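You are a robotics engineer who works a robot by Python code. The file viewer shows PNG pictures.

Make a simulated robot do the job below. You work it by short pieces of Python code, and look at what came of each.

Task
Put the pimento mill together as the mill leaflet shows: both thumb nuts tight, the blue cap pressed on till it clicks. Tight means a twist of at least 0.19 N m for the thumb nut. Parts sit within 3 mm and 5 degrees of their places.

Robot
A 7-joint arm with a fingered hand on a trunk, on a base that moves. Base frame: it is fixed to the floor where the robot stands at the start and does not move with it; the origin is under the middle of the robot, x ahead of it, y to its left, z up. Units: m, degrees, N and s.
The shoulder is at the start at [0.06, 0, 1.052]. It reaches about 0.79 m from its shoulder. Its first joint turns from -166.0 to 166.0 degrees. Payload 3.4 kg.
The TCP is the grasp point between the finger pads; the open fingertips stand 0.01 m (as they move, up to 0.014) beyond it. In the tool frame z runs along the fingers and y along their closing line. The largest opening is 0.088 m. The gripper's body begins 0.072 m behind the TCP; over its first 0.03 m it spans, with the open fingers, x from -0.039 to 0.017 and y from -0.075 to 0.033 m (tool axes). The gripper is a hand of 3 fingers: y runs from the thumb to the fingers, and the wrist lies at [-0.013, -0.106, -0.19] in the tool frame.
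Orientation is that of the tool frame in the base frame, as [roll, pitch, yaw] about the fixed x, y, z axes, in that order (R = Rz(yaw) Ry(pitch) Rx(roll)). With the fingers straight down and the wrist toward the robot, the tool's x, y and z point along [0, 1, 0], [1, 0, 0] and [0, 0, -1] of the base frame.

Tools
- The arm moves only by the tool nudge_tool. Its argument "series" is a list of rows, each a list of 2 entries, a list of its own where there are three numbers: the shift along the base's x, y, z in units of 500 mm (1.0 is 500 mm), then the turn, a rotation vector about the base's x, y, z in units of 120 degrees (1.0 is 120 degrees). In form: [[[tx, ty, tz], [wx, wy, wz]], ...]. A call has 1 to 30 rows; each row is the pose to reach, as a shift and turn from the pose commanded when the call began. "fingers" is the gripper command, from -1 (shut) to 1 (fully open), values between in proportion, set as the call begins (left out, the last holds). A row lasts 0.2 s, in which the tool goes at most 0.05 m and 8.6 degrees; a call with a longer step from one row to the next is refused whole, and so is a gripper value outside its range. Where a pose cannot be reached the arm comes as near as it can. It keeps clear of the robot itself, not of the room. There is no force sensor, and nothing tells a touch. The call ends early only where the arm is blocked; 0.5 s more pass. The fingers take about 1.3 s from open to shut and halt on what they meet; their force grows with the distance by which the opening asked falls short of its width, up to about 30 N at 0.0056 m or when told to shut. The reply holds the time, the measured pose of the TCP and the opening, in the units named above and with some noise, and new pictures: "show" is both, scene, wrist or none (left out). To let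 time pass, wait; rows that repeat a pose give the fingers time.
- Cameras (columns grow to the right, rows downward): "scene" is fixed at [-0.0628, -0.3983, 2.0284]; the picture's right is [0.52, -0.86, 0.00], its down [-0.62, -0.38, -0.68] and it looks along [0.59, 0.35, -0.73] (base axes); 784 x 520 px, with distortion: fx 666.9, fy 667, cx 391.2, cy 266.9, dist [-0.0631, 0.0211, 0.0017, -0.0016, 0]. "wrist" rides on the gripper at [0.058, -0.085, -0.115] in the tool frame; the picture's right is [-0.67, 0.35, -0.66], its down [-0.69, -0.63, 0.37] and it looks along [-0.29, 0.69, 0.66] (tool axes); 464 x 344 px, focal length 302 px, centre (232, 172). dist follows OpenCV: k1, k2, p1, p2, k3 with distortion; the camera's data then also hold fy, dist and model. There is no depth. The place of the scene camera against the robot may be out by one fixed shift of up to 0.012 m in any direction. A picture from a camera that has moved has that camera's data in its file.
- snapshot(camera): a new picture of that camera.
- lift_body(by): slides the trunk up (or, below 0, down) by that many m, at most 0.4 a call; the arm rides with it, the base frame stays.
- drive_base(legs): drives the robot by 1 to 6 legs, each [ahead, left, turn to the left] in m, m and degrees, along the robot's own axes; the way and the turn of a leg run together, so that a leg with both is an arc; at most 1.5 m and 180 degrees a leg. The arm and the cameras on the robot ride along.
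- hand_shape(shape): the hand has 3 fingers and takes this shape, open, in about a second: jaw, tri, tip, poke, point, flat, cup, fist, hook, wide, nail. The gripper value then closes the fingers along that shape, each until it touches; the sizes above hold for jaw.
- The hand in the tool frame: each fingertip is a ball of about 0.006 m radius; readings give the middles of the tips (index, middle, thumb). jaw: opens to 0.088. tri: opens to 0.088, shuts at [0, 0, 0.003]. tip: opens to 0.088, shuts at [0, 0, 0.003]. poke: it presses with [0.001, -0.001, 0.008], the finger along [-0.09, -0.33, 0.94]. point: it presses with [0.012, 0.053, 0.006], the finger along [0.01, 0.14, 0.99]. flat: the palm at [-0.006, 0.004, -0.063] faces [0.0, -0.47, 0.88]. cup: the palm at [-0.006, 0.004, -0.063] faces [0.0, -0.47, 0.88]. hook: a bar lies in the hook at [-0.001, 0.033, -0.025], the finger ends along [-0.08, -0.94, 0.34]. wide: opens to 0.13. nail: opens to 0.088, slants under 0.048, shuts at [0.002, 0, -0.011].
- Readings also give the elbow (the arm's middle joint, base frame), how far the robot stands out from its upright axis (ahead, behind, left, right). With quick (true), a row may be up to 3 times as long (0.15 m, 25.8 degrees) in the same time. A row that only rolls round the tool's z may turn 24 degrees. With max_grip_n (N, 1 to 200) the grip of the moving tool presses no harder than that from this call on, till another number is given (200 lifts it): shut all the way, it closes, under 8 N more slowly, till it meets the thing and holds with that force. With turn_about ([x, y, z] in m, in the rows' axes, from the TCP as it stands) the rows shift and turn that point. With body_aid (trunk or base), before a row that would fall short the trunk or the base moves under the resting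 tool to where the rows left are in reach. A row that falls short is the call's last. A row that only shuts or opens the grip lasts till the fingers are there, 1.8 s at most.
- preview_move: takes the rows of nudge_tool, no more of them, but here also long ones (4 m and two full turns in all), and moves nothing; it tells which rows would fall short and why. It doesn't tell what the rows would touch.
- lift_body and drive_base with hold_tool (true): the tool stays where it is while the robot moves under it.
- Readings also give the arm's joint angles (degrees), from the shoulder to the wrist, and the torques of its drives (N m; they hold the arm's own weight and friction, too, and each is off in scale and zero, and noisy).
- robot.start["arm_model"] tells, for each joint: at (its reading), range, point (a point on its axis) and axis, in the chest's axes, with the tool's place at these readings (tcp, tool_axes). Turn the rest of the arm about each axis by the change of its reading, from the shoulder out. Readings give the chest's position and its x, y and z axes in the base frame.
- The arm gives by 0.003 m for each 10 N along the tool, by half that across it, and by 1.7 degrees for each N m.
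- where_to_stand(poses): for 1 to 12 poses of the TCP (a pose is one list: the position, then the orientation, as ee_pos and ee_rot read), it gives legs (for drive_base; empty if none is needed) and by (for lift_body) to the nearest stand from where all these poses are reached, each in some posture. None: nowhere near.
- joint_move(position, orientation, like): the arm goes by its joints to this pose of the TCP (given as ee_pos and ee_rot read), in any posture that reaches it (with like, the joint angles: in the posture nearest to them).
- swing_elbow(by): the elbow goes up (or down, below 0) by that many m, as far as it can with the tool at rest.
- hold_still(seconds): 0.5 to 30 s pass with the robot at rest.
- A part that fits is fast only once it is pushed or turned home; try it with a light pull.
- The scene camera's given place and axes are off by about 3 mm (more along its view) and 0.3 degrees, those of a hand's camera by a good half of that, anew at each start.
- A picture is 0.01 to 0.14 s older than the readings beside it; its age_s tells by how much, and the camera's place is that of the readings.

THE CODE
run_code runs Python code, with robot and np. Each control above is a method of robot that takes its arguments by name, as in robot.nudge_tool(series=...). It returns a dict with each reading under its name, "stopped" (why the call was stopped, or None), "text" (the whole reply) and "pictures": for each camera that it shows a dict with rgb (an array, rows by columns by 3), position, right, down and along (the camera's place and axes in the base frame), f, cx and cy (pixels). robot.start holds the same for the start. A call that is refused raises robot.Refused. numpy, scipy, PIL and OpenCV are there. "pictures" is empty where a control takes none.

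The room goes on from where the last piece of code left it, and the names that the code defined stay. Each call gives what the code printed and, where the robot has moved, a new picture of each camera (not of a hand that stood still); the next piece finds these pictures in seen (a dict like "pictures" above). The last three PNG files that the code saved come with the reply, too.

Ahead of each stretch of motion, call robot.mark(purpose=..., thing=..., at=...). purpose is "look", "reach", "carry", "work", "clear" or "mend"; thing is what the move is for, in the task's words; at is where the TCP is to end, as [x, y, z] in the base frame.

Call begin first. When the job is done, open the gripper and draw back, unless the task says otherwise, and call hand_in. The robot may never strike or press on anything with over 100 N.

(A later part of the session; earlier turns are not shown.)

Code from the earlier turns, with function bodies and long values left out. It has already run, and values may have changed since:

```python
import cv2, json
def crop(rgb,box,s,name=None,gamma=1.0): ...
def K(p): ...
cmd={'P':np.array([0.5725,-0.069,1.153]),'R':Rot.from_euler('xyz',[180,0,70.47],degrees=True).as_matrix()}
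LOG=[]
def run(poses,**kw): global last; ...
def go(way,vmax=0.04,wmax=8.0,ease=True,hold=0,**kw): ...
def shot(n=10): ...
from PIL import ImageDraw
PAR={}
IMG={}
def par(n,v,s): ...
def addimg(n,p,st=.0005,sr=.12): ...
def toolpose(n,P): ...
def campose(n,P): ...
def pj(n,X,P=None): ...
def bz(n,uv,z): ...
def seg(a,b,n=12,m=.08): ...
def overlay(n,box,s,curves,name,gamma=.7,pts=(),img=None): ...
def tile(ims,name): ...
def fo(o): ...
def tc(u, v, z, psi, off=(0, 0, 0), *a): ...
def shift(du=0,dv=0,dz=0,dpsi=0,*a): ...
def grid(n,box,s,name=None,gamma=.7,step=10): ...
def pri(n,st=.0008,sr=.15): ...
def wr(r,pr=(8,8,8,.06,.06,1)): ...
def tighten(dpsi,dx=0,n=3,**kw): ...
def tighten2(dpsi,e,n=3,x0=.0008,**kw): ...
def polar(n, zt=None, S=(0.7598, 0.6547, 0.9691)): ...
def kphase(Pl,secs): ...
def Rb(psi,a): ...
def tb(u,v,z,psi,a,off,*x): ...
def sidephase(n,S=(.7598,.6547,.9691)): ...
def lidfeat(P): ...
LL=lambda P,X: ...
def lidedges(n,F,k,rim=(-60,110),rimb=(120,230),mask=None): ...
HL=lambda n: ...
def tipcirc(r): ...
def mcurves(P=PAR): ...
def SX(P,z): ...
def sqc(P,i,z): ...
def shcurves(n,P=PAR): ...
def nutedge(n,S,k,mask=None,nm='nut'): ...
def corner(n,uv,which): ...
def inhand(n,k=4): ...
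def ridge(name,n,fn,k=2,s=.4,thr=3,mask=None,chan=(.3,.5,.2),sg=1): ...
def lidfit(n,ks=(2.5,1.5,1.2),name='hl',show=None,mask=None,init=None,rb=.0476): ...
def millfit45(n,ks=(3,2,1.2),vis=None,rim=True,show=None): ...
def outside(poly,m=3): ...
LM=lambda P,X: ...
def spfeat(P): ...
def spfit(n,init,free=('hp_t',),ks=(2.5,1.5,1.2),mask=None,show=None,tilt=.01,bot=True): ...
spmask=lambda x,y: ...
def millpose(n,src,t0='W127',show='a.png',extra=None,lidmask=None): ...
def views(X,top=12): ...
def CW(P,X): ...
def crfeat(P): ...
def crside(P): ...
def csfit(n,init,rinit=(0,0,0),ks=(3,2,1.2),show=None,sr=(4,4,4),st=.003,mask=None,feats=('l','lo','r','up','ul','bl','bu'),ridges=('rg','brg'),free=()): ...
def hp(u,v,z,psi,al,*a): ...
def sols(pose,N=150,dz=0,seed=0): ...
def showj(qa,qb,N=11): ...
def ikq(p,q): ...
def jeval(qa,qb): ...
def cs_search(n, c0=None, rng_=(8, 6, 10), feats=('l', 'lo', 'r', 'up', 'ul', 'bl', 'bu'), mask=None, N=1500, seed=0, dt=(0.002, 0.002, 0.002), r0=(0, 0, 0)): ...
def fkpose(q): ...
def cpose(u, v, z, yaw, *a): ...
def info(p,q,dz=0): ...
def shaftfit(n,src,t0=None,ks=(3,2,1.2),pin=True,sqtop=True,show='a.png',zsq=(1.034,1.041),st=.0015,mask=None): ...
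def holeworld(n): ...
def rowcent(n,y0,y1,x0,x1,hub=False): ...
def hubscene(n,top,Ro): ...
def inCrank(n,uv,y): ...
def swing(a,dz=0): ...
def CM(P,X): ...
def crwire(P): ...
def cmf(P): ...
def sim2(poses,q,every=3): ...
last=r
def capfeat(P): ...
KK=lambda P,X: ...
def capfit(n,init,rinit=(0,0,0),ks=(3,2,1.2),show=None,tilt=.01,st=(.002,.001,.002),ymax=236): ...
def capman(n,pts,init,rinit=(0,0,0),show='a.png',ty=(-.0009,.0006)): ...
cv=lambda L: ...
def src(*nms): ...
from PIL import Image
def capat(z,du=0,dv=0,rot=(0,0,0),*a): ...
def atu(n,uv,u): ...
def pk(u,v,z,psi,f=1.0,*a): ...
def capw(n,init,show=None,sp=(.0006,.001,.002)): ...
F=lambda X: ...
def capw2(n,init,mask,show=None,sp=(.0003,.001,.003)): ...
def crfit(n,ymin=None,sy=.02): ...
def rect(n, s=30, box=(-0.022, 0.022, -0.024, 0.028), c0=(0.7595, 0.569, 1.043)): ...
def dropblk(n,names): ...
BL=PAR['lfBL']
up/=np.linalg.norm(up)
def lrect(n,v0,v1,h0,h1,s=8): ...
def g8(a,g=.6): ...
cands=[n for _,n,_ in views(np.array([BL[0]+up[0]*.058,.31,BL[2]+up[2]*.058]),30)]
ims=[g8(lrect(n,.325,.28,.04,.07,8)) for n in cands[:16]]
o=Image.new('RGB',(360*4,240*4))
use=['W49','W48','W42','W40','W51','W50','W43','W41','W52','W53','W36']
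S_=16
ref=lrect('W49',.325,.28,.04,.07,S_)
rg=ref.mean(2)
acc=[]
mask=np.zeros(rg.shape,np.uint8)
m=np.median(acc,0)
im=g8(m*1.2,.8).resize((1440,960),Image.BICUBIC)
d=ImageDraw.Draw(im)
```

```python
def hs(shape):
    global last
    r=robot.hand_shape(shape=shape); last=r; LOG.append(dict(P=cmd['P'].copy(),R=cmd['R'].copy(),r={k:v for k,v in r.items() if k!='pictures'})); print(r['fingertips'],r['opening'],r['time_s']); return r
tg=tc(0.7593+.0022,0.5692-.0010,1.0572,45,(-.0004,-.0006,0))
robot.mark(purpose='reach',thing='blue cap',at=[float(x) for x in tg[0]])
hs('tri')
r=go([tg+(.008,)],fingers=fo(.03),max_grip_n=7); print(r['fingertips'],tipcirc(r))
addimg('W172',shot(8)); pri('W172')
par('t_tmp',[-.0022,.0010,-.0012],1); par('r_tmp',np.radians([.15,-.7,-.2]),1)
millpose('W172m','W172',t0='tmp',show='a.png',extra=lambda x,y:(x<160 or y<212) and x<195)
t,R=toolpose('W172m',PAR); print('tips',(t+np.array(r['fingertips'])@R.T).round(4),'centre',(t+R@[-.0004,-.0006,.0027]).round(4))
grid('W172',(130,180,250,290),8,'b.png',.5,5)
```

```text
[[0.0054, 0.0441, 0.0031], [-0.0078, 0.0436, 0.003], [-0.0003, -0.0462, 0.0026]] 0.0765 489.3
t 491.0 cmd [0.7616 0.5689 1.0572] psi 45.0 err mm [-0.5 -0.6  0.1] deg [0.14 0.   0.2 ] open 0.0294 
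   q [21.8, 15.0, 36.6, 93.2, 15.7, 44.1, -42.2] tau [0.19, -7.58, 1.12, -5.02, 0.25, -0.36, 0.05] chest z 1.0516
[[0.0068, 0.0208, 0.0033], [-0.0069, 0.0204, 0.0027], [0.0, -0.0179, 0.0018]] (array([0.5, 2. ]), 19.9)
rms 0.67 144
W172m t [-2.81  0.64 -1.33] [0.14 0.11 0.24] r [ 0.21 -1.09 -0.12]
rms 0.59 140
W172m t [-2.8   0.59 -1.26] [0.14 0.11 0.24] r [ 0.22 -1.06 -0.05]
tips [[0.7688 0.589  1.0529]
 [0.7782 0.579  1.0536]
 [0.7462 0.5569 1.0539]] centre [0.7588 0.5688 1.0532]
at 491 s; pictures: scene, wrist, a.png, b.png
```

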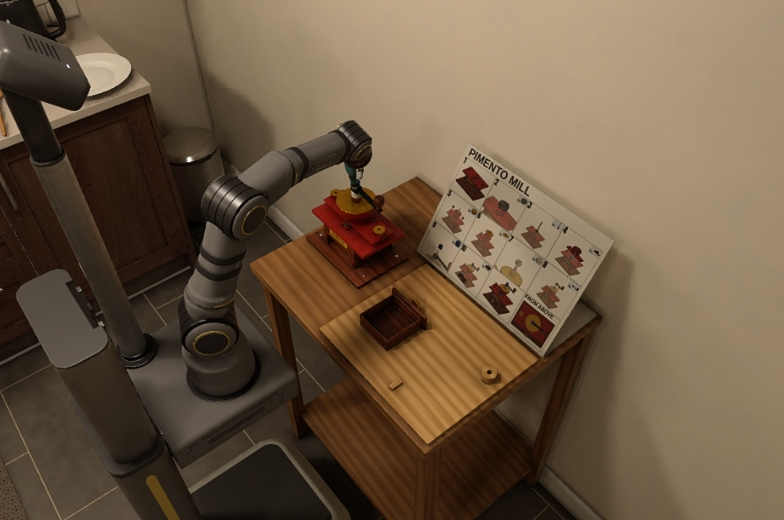

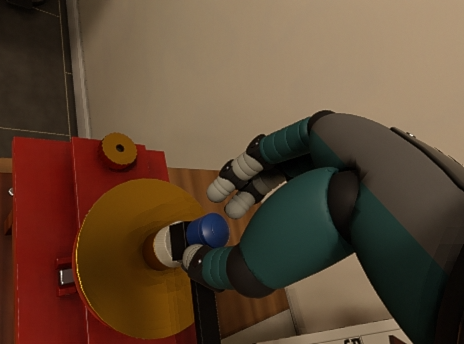

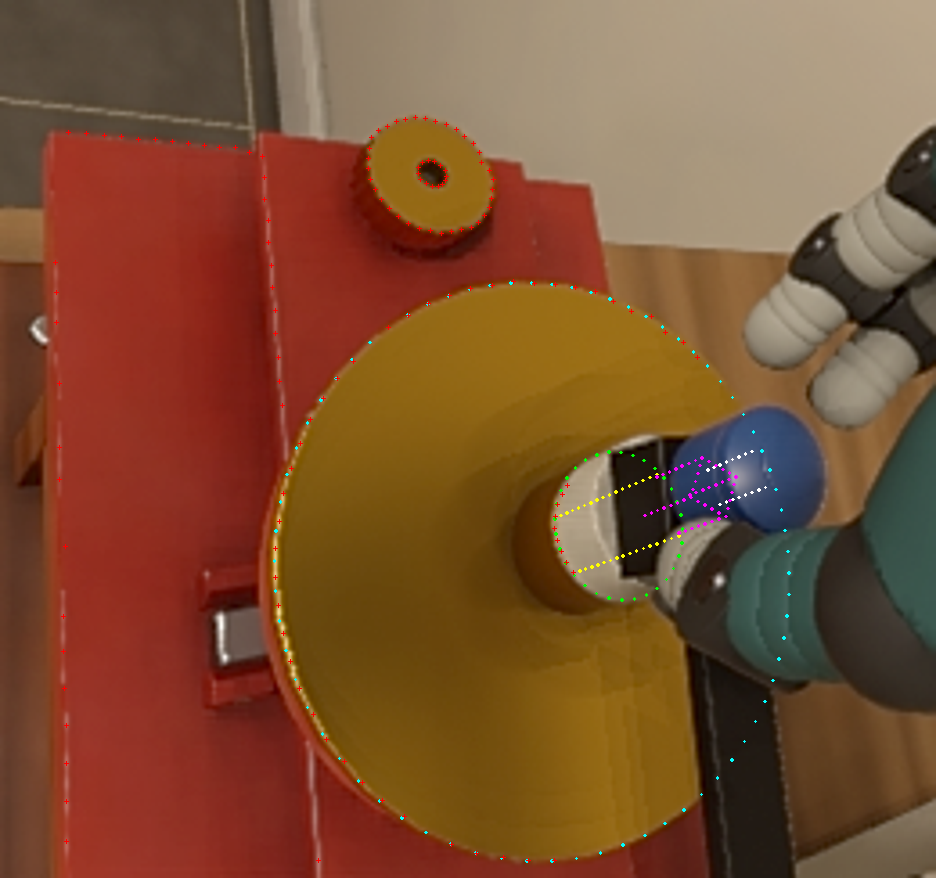

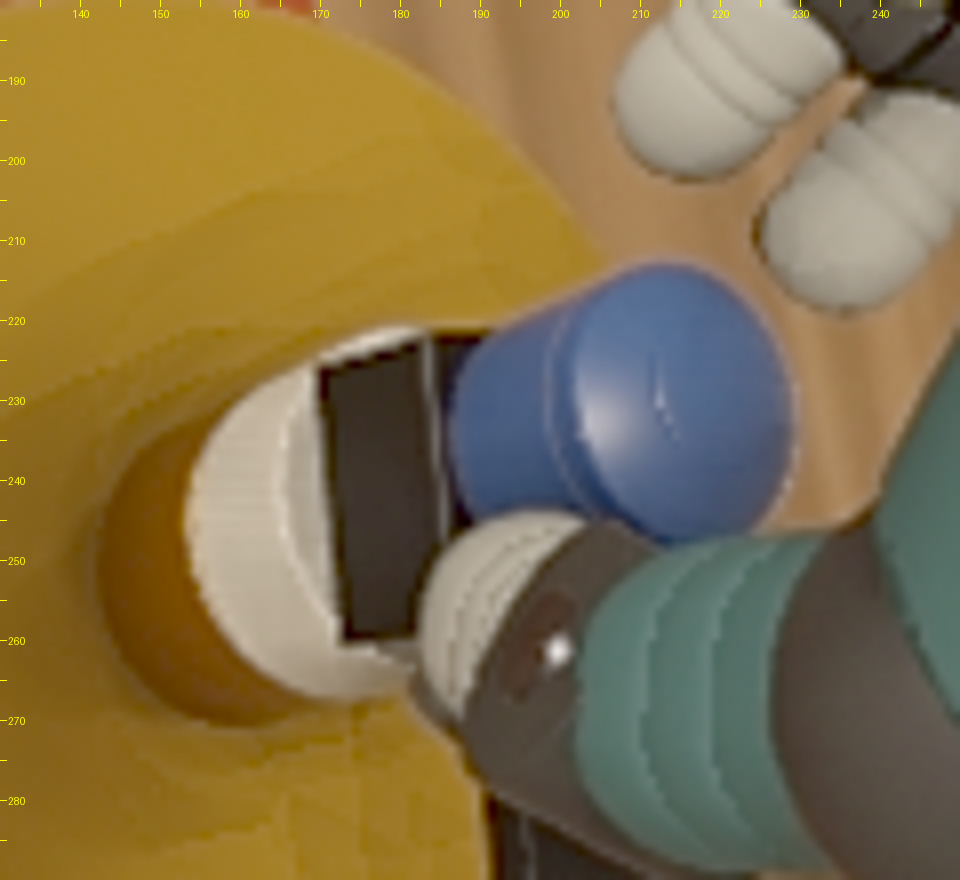

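```python
robot.mark(purpose='work',thing='blue cap',at=[float(x) for x in shift(0,0,.0035)[0]])
r=run([shift()],fingers=-1,max_grip_n=7); print(r['fingertips'],tipcirc(r)); wr(r)
addimg('W173',shot(6)); pri('W173')
r=go([shift(0,0,.0038,0,.002)],ease=False); print(r['fingertips'],tipcirc(r)); wr(r)
addimg('W174',shot(6)); pri('W174')
tile([grid('W173',(135,195,240,285),6.5,None,.5,5),grid('W174',(135,195,240,285),6.5,None,.5,5)],'a.png')
```

```text
t 492.4 cmd [0.7616 0.5689 1.0572] psi 45.0 err mm [-0.5 -0.4  0.1] deg [0.14 0.   0.2 ] open 0.0121 
   q [21.7, 15.0, 36.6, 93.2, 15.7, 44.1, -42.1] tau [0.55, -7.96, 1.21, -4.74, 0.33, -0.45, 0.0] chest z 1.0516
[[0.0078, 0.0094, 0.0032], [-0.0068, 0.0122, 0.0028], [0.0, -0.0137, 0.0023]] (array([-1.6, -0.3]), 13.5)
   applied F [ 0.6  0.2 -0.3] Mz 0.04 +- 0.06
t 493.5 cmd [0.7616 0.5689 1.061 ] psi 45.0 err mm [-0.9 -0.1 -0.6] deg [0.14 0.   0.2 ] open 0.0107 
   q [21.8, 14.8, 36.6, 93.0, 15.8, 44.6, -42.1] tau [-0.01, -8.96, 1.49, -6.0, 0.42, -0.47, 0.11] chest z 1.0516
[[0.0071, 0.0102, 0.003], [-0.0067, 0.0112, 0.0041], [0.0, -0.0137, 0.0023]] (array([-0.6, -0.5]), 13.2)
   applied F [-0.5  0.   2.7] Mz -0.05 +- 0.06
at 494 s; pictures: scene, wrist, a.png
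```

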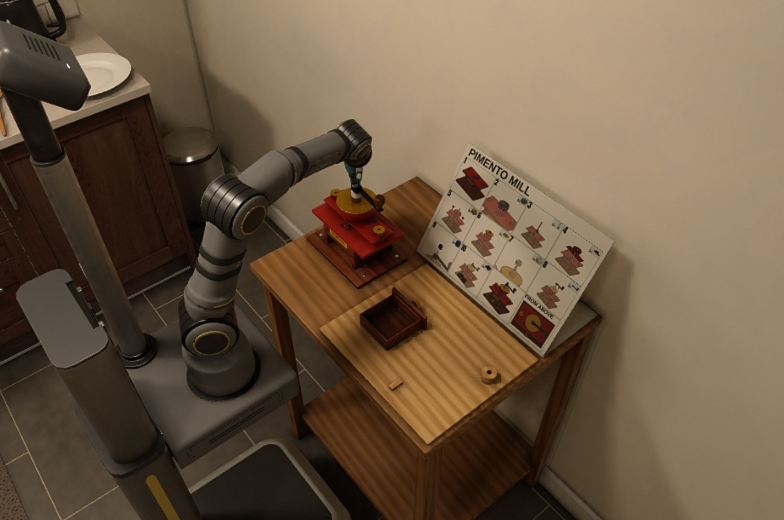

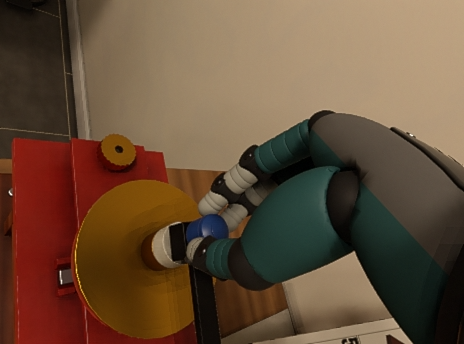

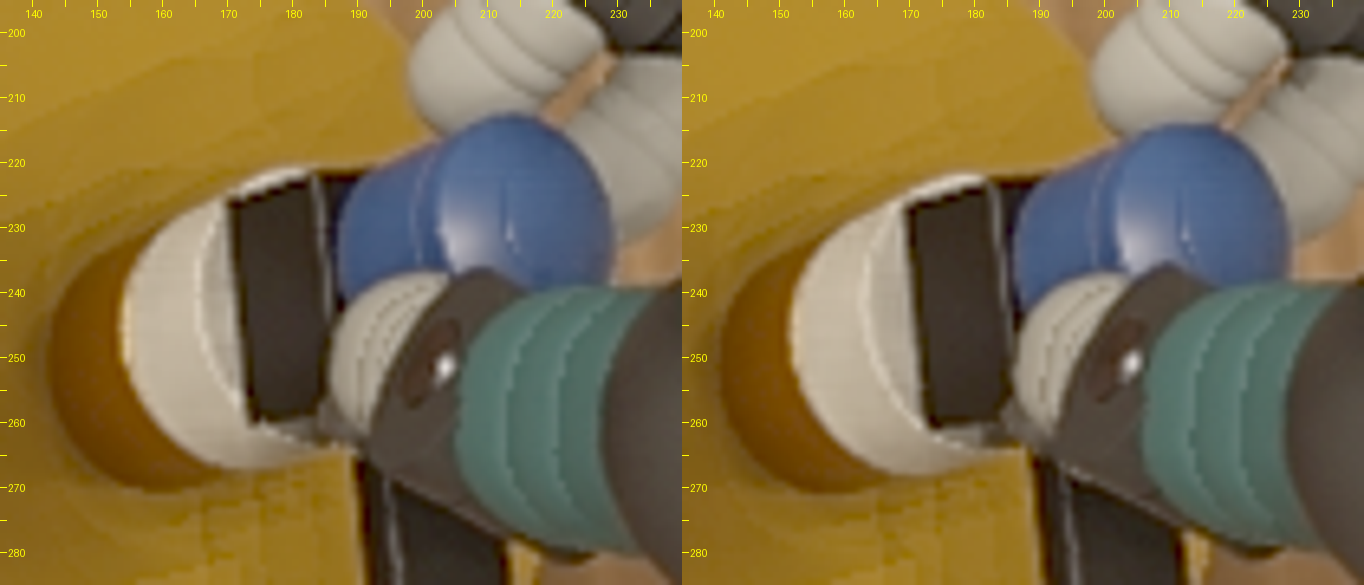

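```python
r=go([shift(0,0,.0025,0,.002)],ease=False); print(r['fingertips'],tipcirc(r)); wr(r)
addimg('W175',shot(6)); pri('W175')
tile([grid('W173',(135,195,240,285),6.5,None,.5,5),grid('W175',(135,195,240,285),6.5,None,.5,5)],'a.png')
```

```text
t 494.4 cmd [0.7616 0.5689 1.0635] psi 45.0 err mm [-0.   1.3 -1.2] deg [0.14 0.   0.2 ] open 0.0112 
   q [21.6, 14.8, 36.5, 92.3, 15.5, 45.1, -41.6] tau [-0.32, -9.1, 1.58, -5.96, 0.37, -0.45, 0.13] chest z 1.0516
[[0.0071, 0.0102, 0.003], [-0.0083, 0.0117, 0.0027], [0.0008, -0.0123, 0.0023]] (array([-1.6,  0.5]), 13.0)
   applied F [-0.6  0.1  2.6] Mz -0.07 +- 0.06
at 494 s; pictures: scene, wrist, a.png
```

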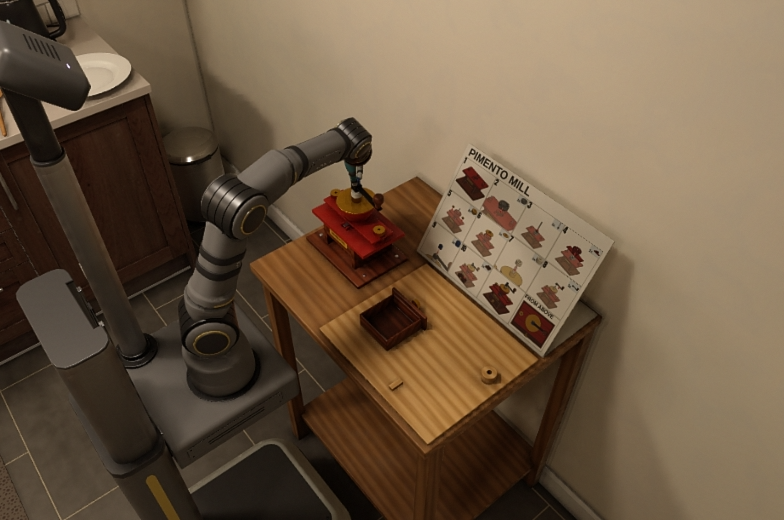

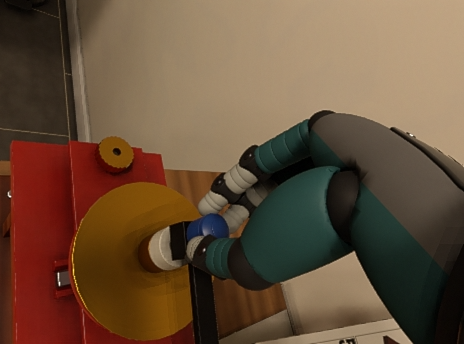

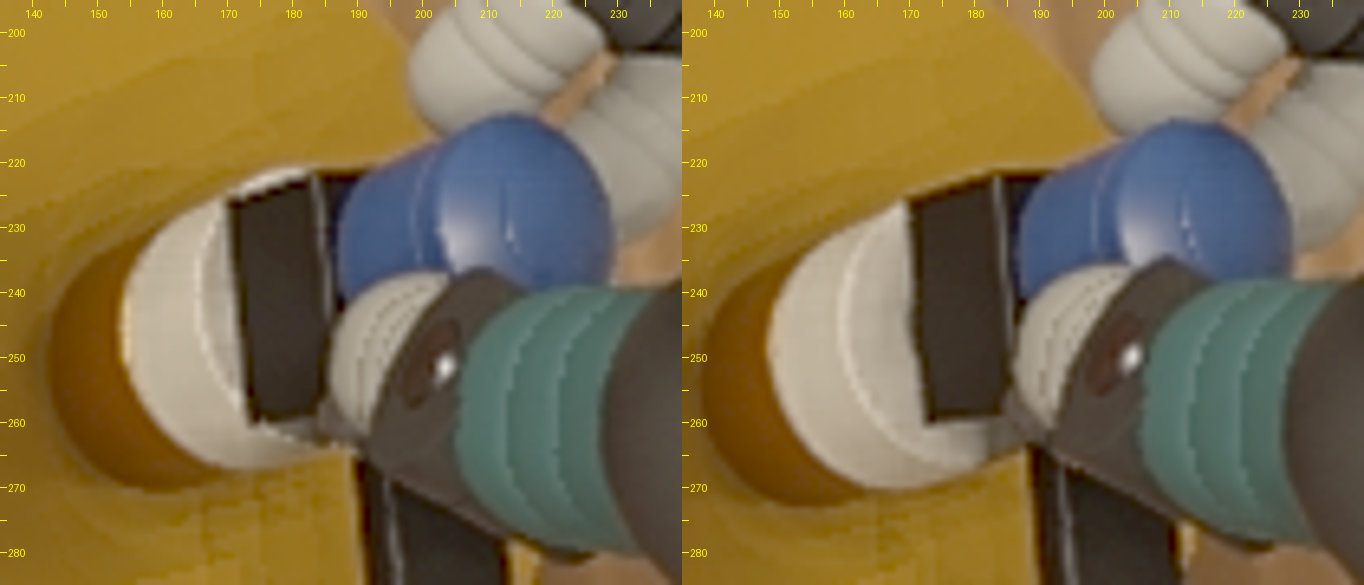

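```python
r=go([shift(0,0,-.0075,0,.0025)],ease=False); print(r['fingertips'],tipcirc(r)); wr(r)
addimg('W176',shot(6)); pri('W176')
tile([grid('W173',(135,195,240,285),6.5,None,.5,5),grid('W176',(135,195,240,285),6.5,None,.5,5)],'a.png')
```

```text
t 495.2 cmd [0.7616 0.5689 1.056 ] psi 45.0 err mm [-0.6  1.3  1.1] deg [0.14 0.   0.2 ] open 0.012 
   q [21.6, 15.0, 36.5, 93.2, 15.7, 44.1, -42.1] tau [-0.14, -7.53, 1.49, -4.84, 0.36, -0.44, 0.04] chest z 1.0517
[[0.0073, 0.0097, 0.0033], [-0.0074, 0.011, 0.0038], [0.0004, -0.0128, 0.0016]] (array([-1. , -0.1]), 12.8)
   applied F [ 0.8  1.1 -0.9] Mz 0.02 +- 0.06
at 495 s; pictures: scene, wrist, a.png
```

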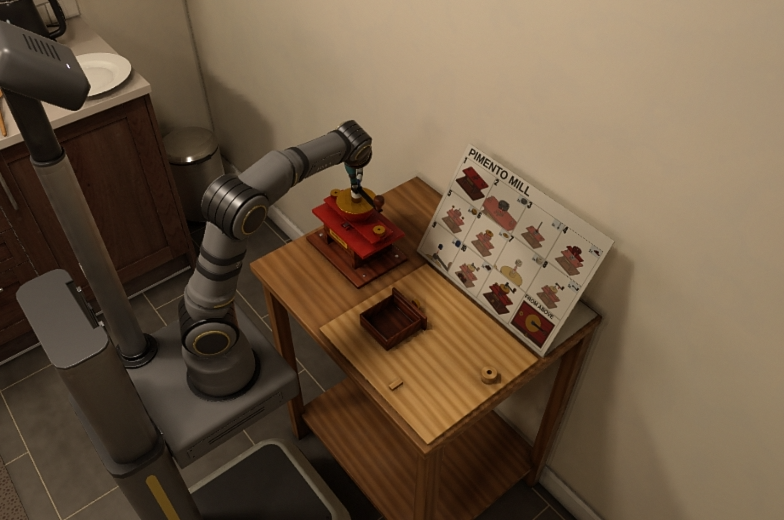

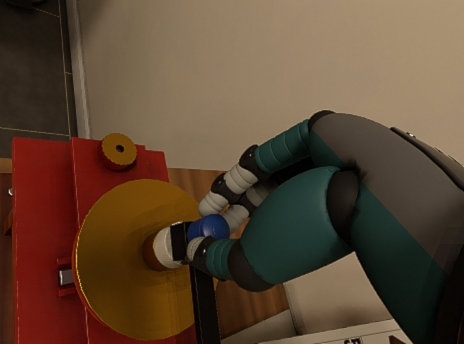

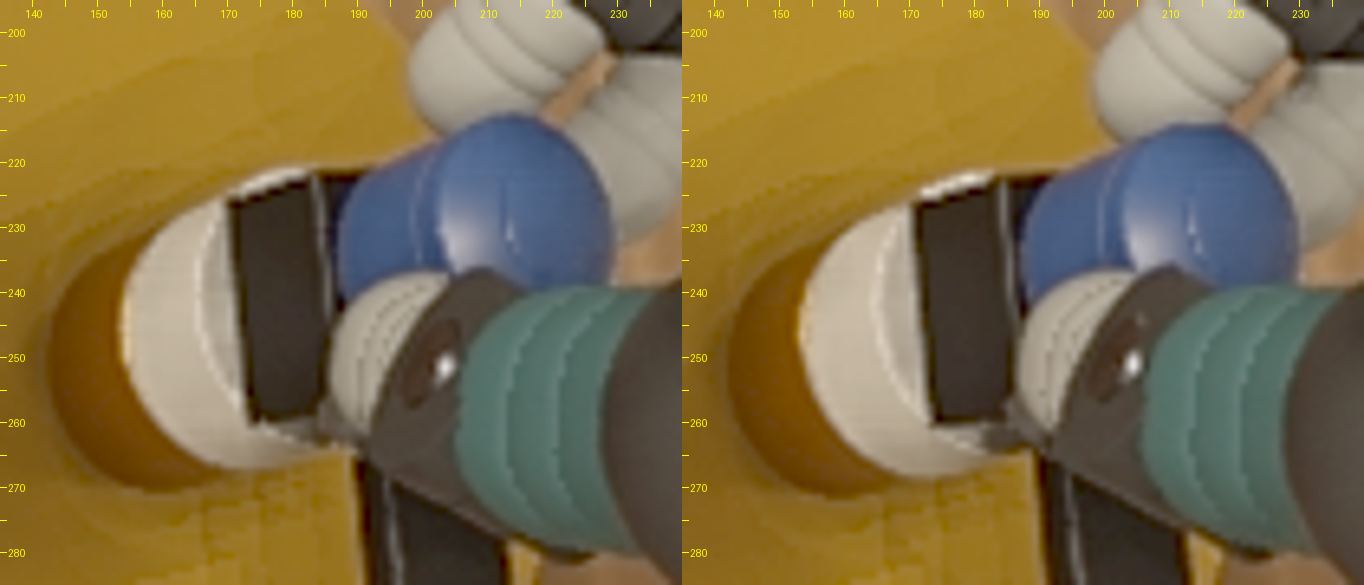

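```python
print(views(np.array([.66,.32,.87]),25))
print(views(np.array([.70,.57,.87]),40))
def big(ns,name,s=1.5,g=.55,cols=2):
    ims=[crop(IMG[n]['rgb'],(0,0,464,344),s,None,g) for n in ns]; w,h=ims[0].size
    o=Image.new('RGB',(w*cols,h*((len(ns)+cols-1)//cols)))
    for i,m in enumerate(ims): o.paste(m,((i%cols)*w,(i//cols)*h)); ImageDraw.Draw(o).text(((i%cols)*w+4,(i//cols)*h+4),ns[i],fill='yellow')
    o.save(name)
big(['W2','W3','W134','W142'],'a.png')
big(['W116','W115','W63','W82'],'b.png')
```

```text
[(0.193, 'W5', [134, 25]), (0.195, 'W4', [130, 29]), (0.203, 'W144', [174, 5]), (0.203, 'W145', [174, 5]), (0.205, 'W140', [185, 39]), (0.206, 'W146', [171, 9]), (0.206, 'W147', [171, 9]), (0.207, 'W135', [166, 14]), (0.207, 'W136', [166, 14]), (0.208, 'W141', [157, 5]), (0.218, 'W137', [150, 37]), (0.22, 'W134', [155, 40]), (0.224, 'W138', [143, 47]), (0.224, 'W139', [143, 47]), (0.26, 'W3', [145, 101]), (0.413, 'W2', [129, 174])]
[(0.238, 'W80', [19, 149]), (0.238, 'W81', [20, 149]), (0.238, 'W82', [21, 148]), (0.239, 'W76', [18, 148]), (0.239, 'W77', [21, 149]), (0.239, 'W79', [21, 150]), (0.24, 'W72', [19, 150]), (0.24, 'W73', [19, 150]), (0.24, 'W74', [20, 150]), (0.24, 'W78', [20, 151]), (0.241, 'W68', [20, 152]), (0.241, 'W69', [18, 151]), (0.241, 'W70', [20, 150]), (0.241, 'W75', [20, 151]), (0.242, 'W71', [20, 151]), (0.243, 'W66', [24, 149]), (0.247, 'W65', [23, 150]), (0.249, 'W64', [22, 154]), (0.258, 'W116', [50, 285]), (0.26, 'W63', [18, 162]), (0.263, 'W126', [20, 289]), (0.27, 'W115', [110, 340]), (0.274, 'W114', [114, 343]), (0.278, 'W132', [12, 292]), (0.288, 'W6', [24, 226]), (0.299, 'W125', [9, 294]), (0.3, 'W131', [8, 295]), (0.306, 'W176', [4, 296]), (0.307, 'W172', [4, 294]), (0.307, 'W173', [4, 295]), (0.31, 'W174', [4, 295]), (0.312, 'W175',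 [2, 297]), (0.318, 'W133', [4, 297]), (0.32, 'W130', [3, 297]), (0.323, 'W124', [4, 298]), (0.323, 'W127', [7, 297]), (0.572, 'W2', [150, 40])]
at 495 s; pictures: a.png, b.png
```

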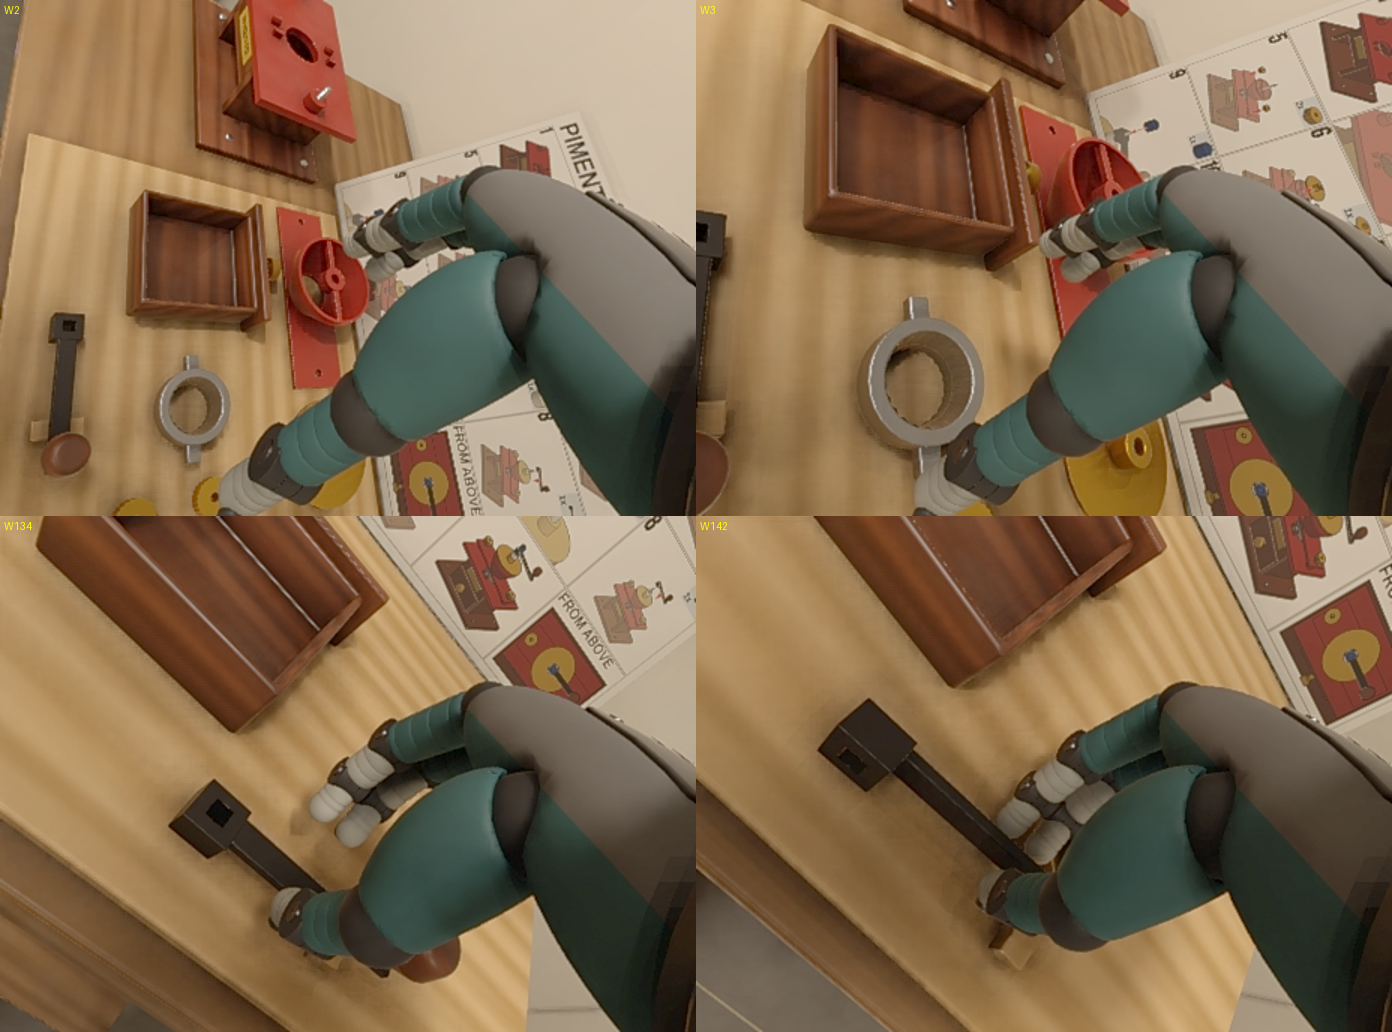

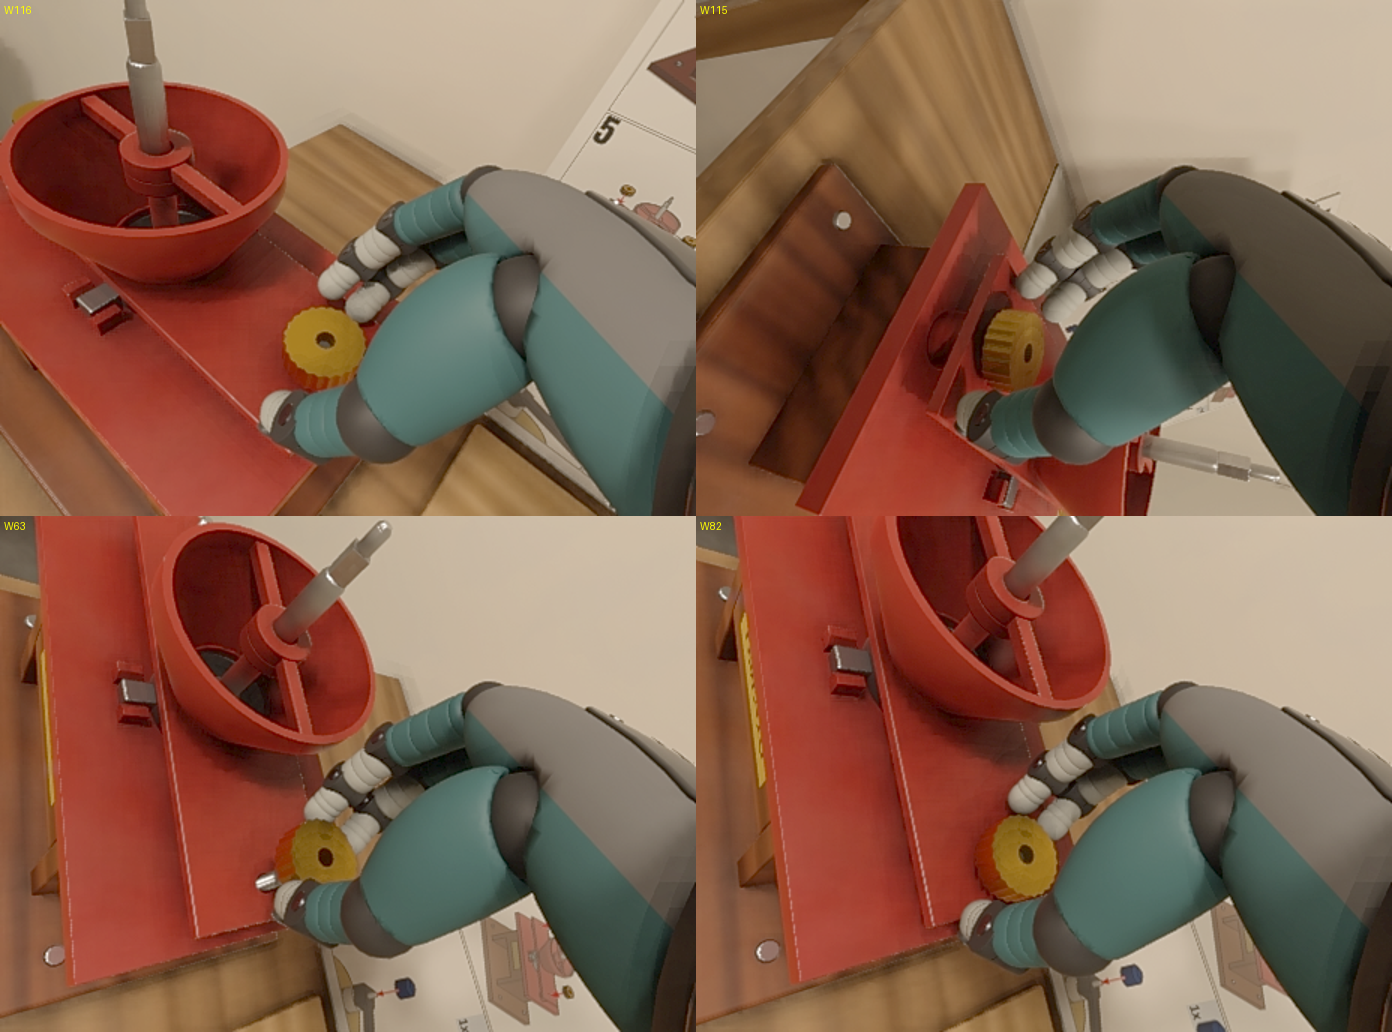

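```python
tile([grid('S171',(300,180,410,295),7,None,.45),grid('W2',(120,0,245,130),5.5,None,.45)],'a.png')
tile([grid('W82',(0,30,90,344),3,None,.4),grid('W63',(0,30,90,344),3,None,.4),grid('W6',(0,30,90,344),3,None,.4),grid('W126',(0,100,90,344),3,None,.4)],'b.png')
print([k for k in PAR if not k.startswith(('t_','r_','ck_','cm_'))])
```

```text
['mt', 'mr', 'st', 'sr', 'nutA', 'nutB', 'spacer', 'lid', 'holeR', 'holeL', 'hub', 'pc1', 'pc2', 'pc3', 'shafttop', 'fa1', 'fa2', 'fa3', 'fa4', 'pc4', 'scFR', 'scBR', 'scFL', 'dBR', 'dFR', 'dBL', 'studR', 'dr1', 'dr2', 'dr3', 'dr4', 'crankhole', 'lf9', 'lfBL', 'zpl', 'zdeck', 'ring', 'ringr', 'tipr', 'tipoff', 'lug', 'ringh', 'hole', 'mill', 'md', 'stud', 'hring_t', 'hring_r', 'h2_t', 'h2_r', 'rbot', 'sdr', 'h3_t', 'h3_r', 'sh', 'shd', 'lidr', 'spr', 'sh2', 'cup', 'cone', 'hs_t', 'hs_r', 'ly', 'sbot', 'hs2_t', 'hs2_r', 'ly2', 'ly3', 'ly4', 'rseat', 'ms', 'hop', 'hd', 'hh_t', 'hh_r', 'band', 'hop2', 'hop3', 'hm', 'nd', 'nB', 'nh_t', 'nh_r', 'nS', 'ld', 'lid2', 'lbev', 'hl_t', 'hl_r', 'sx', 'sq', 'pin', 'lid3', 'sd', 'hp_t', 'hp_r', 'cd', 'cr', 'hc_t', 'hc_r', 'cbh', 'spc', 'cm', 'kd', 'cap', 'hk_t', 'hk_r']
at 495 s; pictures: a.png, b.png
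```

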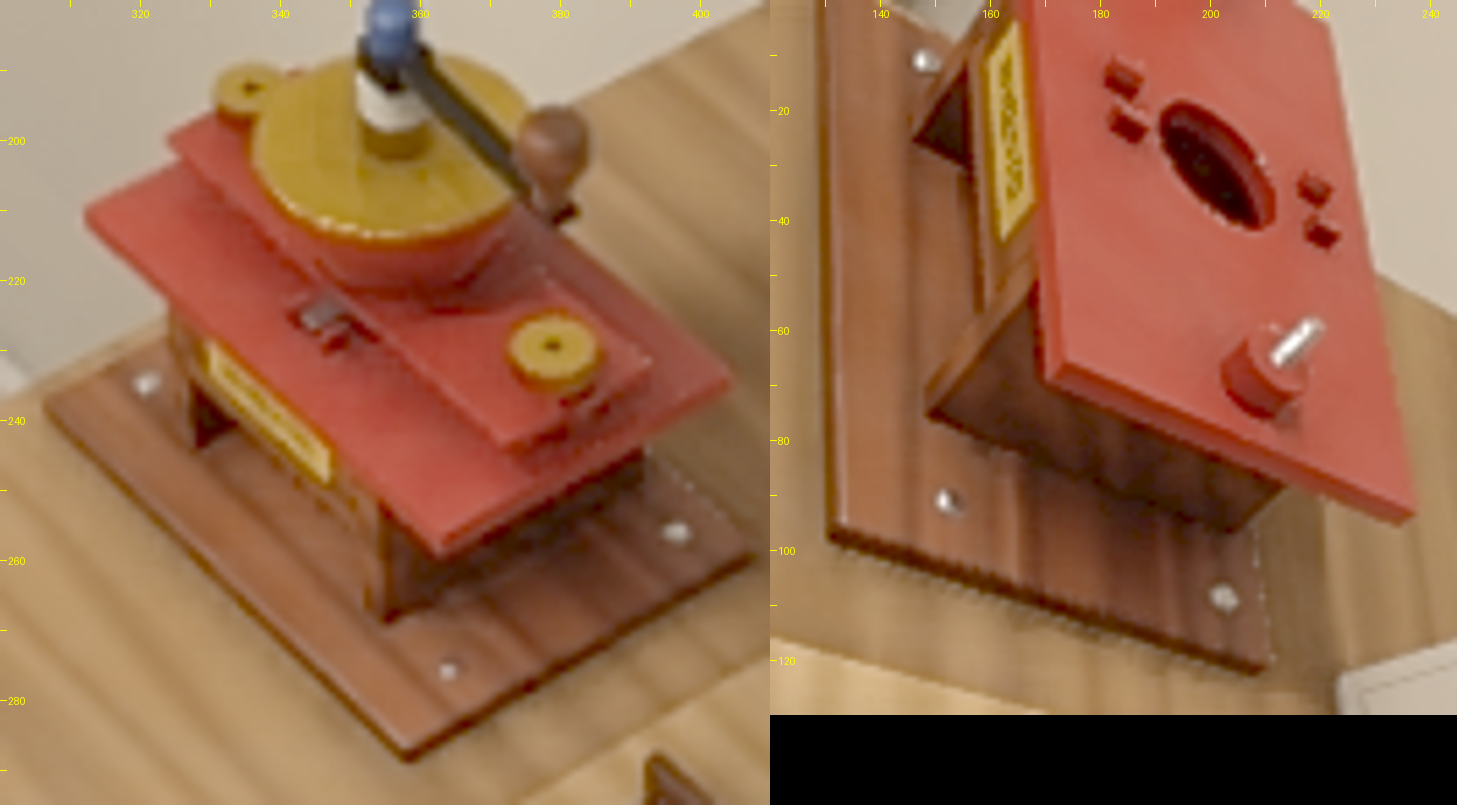

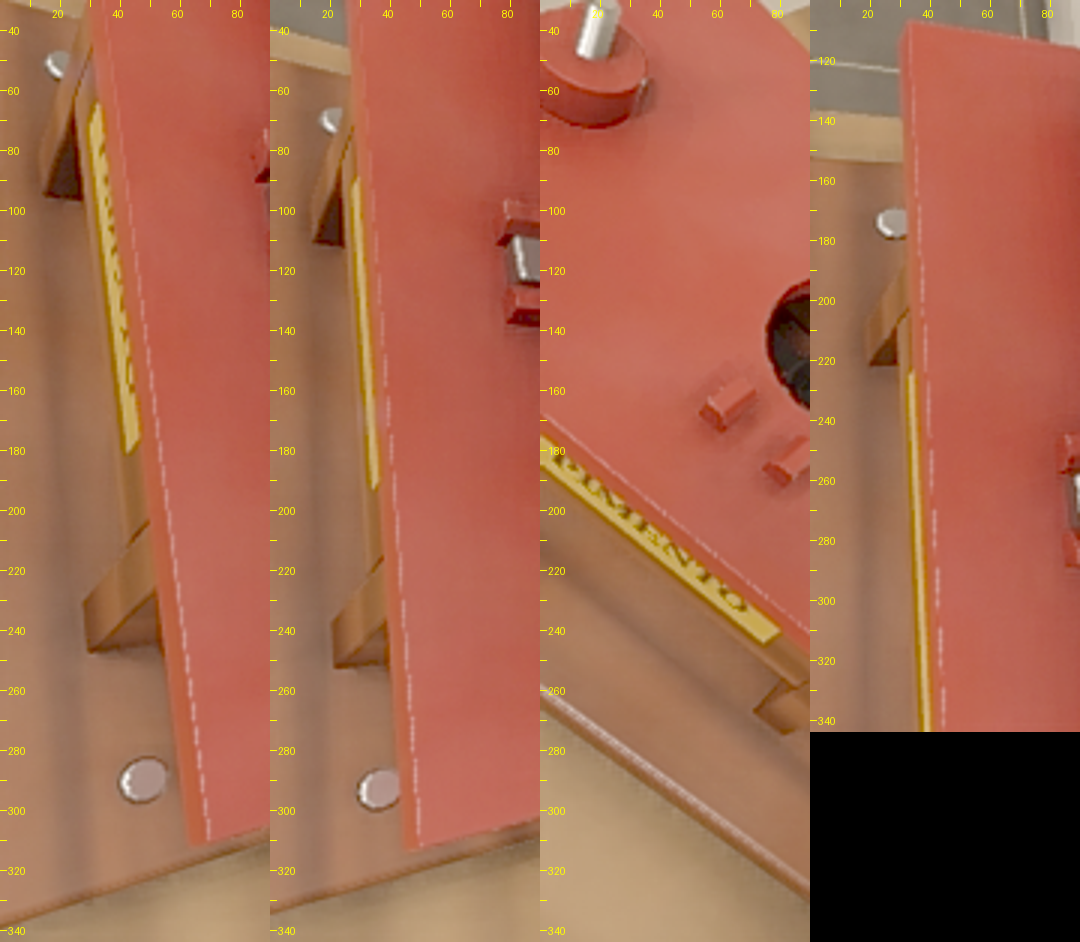

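```python
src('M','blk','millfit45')
for k in('mill','md','ms','scFR','scFL','scBR','dr1','dr2','dr3','dr4','zpl','zdeck'): print(k,PAR[k])
def tri(obs):
    A=np.zeros((3,3));b=np.zeros(3)
    for n,uv in obs:
        p=bz(n,uv,1.0);d=bz(n,uv,.9)-p;d/=np.linalg.norm(d);Q=np.eye(3)-np.outer(d,d); w=1/np.linalg.norm(campose(n,PAR)[0]-[.72,.5,.87])**2*IMG[n]['f']**2;A+=w*Q;b+=w*Q@p
    X=np.linalg.solve(A,b); return X.round(4),[(pj(n,X)[0]-uv).round(1).tolist() for n,uv in obs]
print('R outer',tri([('W82',(29.3,247.3)),('W63',(21.7,252.3)),('W2',(148.7,75.6)),('S171',(355,269)),('W6',(81,274.5))]))
print('R inner',tri([('W82',(27.5,231)),('W63',(20.3,237)),('W2',(148.3,70.5)),('W6',(71,266.5))]))
print('L inner',tri([('W82',(14.7,95.5)),('W63',(14.3,110.8)),('W2',(146.1,25.3)),('S171',(327.8,244)),('W126',(19.3,221.5))]))
print('screw FR',tri([('W82',(47.8,290)),('W63',(36.3,292.7)),('W2',(152.3,91)),('S171',(364,275.7))]))
print('screw FL',tri([('W82',(20.5,51.5)),('W63',(21.5,70.3)),('W2',(148.3,11.2)),('S171',(321,234.7)),('W126',(28,174.3))]))
```

```text
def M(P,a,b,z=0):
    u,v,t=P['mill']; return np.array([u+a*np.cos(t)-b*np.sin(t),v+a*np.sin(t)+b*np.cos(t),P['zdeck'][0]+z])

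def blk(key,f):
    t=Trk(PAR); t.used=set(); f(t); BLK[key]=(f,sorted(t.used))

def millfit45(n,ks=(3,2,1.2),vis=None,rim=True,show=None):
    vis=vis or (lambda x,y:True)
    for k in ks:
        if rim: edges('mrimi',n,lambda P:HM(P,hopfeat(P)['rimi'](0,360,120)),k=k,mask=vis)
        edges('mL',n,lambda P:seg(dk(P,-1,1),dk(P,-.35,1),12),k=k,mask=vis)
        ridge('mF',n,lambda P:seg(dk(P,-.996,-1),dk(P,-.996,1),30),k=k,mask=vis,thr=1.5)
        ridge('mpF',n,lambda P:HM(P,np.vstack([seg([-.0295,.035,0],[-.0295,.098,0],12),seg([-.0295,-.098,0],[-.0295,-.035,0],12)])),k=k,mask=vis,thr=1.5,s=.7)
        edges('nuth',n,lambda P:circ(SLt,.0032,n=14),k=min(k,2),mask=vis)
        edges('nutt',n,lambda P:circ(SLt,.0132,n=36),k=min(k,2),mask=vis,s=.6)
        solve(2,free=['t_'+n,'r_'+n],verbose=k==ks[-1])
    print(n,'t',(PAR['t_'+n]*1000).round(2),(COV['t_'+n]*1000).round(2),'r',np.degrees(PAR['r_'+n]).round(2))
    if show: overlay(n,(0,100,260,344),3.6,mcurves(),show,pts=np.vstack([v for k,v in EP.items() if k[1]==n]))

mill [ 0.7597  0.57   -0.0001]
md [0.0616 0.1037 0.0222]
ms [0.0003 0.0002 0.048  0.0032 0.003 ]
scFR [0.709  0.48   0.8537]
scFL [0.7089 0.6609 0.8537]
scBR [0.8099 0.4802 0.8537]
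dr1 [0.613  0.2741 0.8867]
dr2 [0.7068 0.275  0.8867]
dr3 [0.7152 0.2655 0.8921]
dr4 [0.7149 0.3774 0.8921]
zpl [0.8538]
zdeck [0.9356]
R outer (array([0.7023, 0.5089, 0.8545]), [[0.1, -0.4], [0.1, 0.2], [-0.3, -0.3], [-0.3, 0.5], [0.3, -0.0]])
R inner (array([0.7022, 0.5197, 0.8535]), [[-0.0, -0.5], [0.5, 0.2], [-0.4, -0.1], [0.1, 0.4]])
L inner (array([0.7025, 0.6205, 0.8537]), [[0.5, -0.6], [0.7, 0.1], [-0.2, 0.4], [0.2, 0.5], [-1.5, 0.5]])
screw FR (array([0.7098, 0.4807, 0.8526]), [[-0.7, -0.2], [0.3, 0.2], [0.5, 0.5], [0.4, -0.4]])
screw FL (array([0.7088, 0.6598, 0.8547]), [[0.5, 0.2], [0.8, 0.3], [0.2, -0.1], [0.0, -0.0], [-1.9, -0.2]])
at 495 s; pictures: none, as the robot has not moved
```

```python
par('sl',[0.7023,0.5701,0.0504,0.0612,0.8537,0.894,0.6755,0.105],[.002,.001,.002,.002,.001,.005,.003,.004])
def slw(P,m=0):
    uf,vc,wi,wo,zf,zl,uq,wq=P['sl']; S=lambda a,b,n=14:seg(a,b,n,m)
    d={}
    for s,k in((1,'L'),(-1,'R')):
        d['i'+k]=S([uf,vc+s*wi,zf],[uf,vc+s*wi,zl]); d['o'+k]=S([uf,vc+s*wo,zf],[uf,vc+s*wo,.925],20); d['b'+k]=S([uf,vc+s*wi,zf],[uf,vc+s*wo,zf],5)
        d['fi'+k]=S([uf,vc+s*wi,zf],[uf+.03,vc+s*wi,zf],10); d['fo'+k]=S([uf,vc+s*wo,zf],[uf+.115,vc+s*wo,zf],24); d['q'+k]=S([uq,vc+s*wq,zf],[uq+.16,vc+s*wq,zf],24)
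    d['lin']=S([uf,vc-wi,zl],[uf,vc+wi,zl],30); d['foot']=S([uq,vc-wq,zf],[uq,vc+wq,zf],40)
    return d
ov=lambda n,box,s,g=.4:overlay(n,box,s,[np.vstack(list(slw(PAR).values()))],None,gamma=g)
tile([ov('S171',(300,180,410,295),7,.45),ov('W2',(120,0,245,130),5.5,.45)],'a.png')
tile([ov('W82',(0,30,90,344),3),ov('W63',(0,30,90,344),3),ov('W6',(0,130,150,344),4)],'b.png')
```

```text
at 495 s; pictures: a.png, b.png
```

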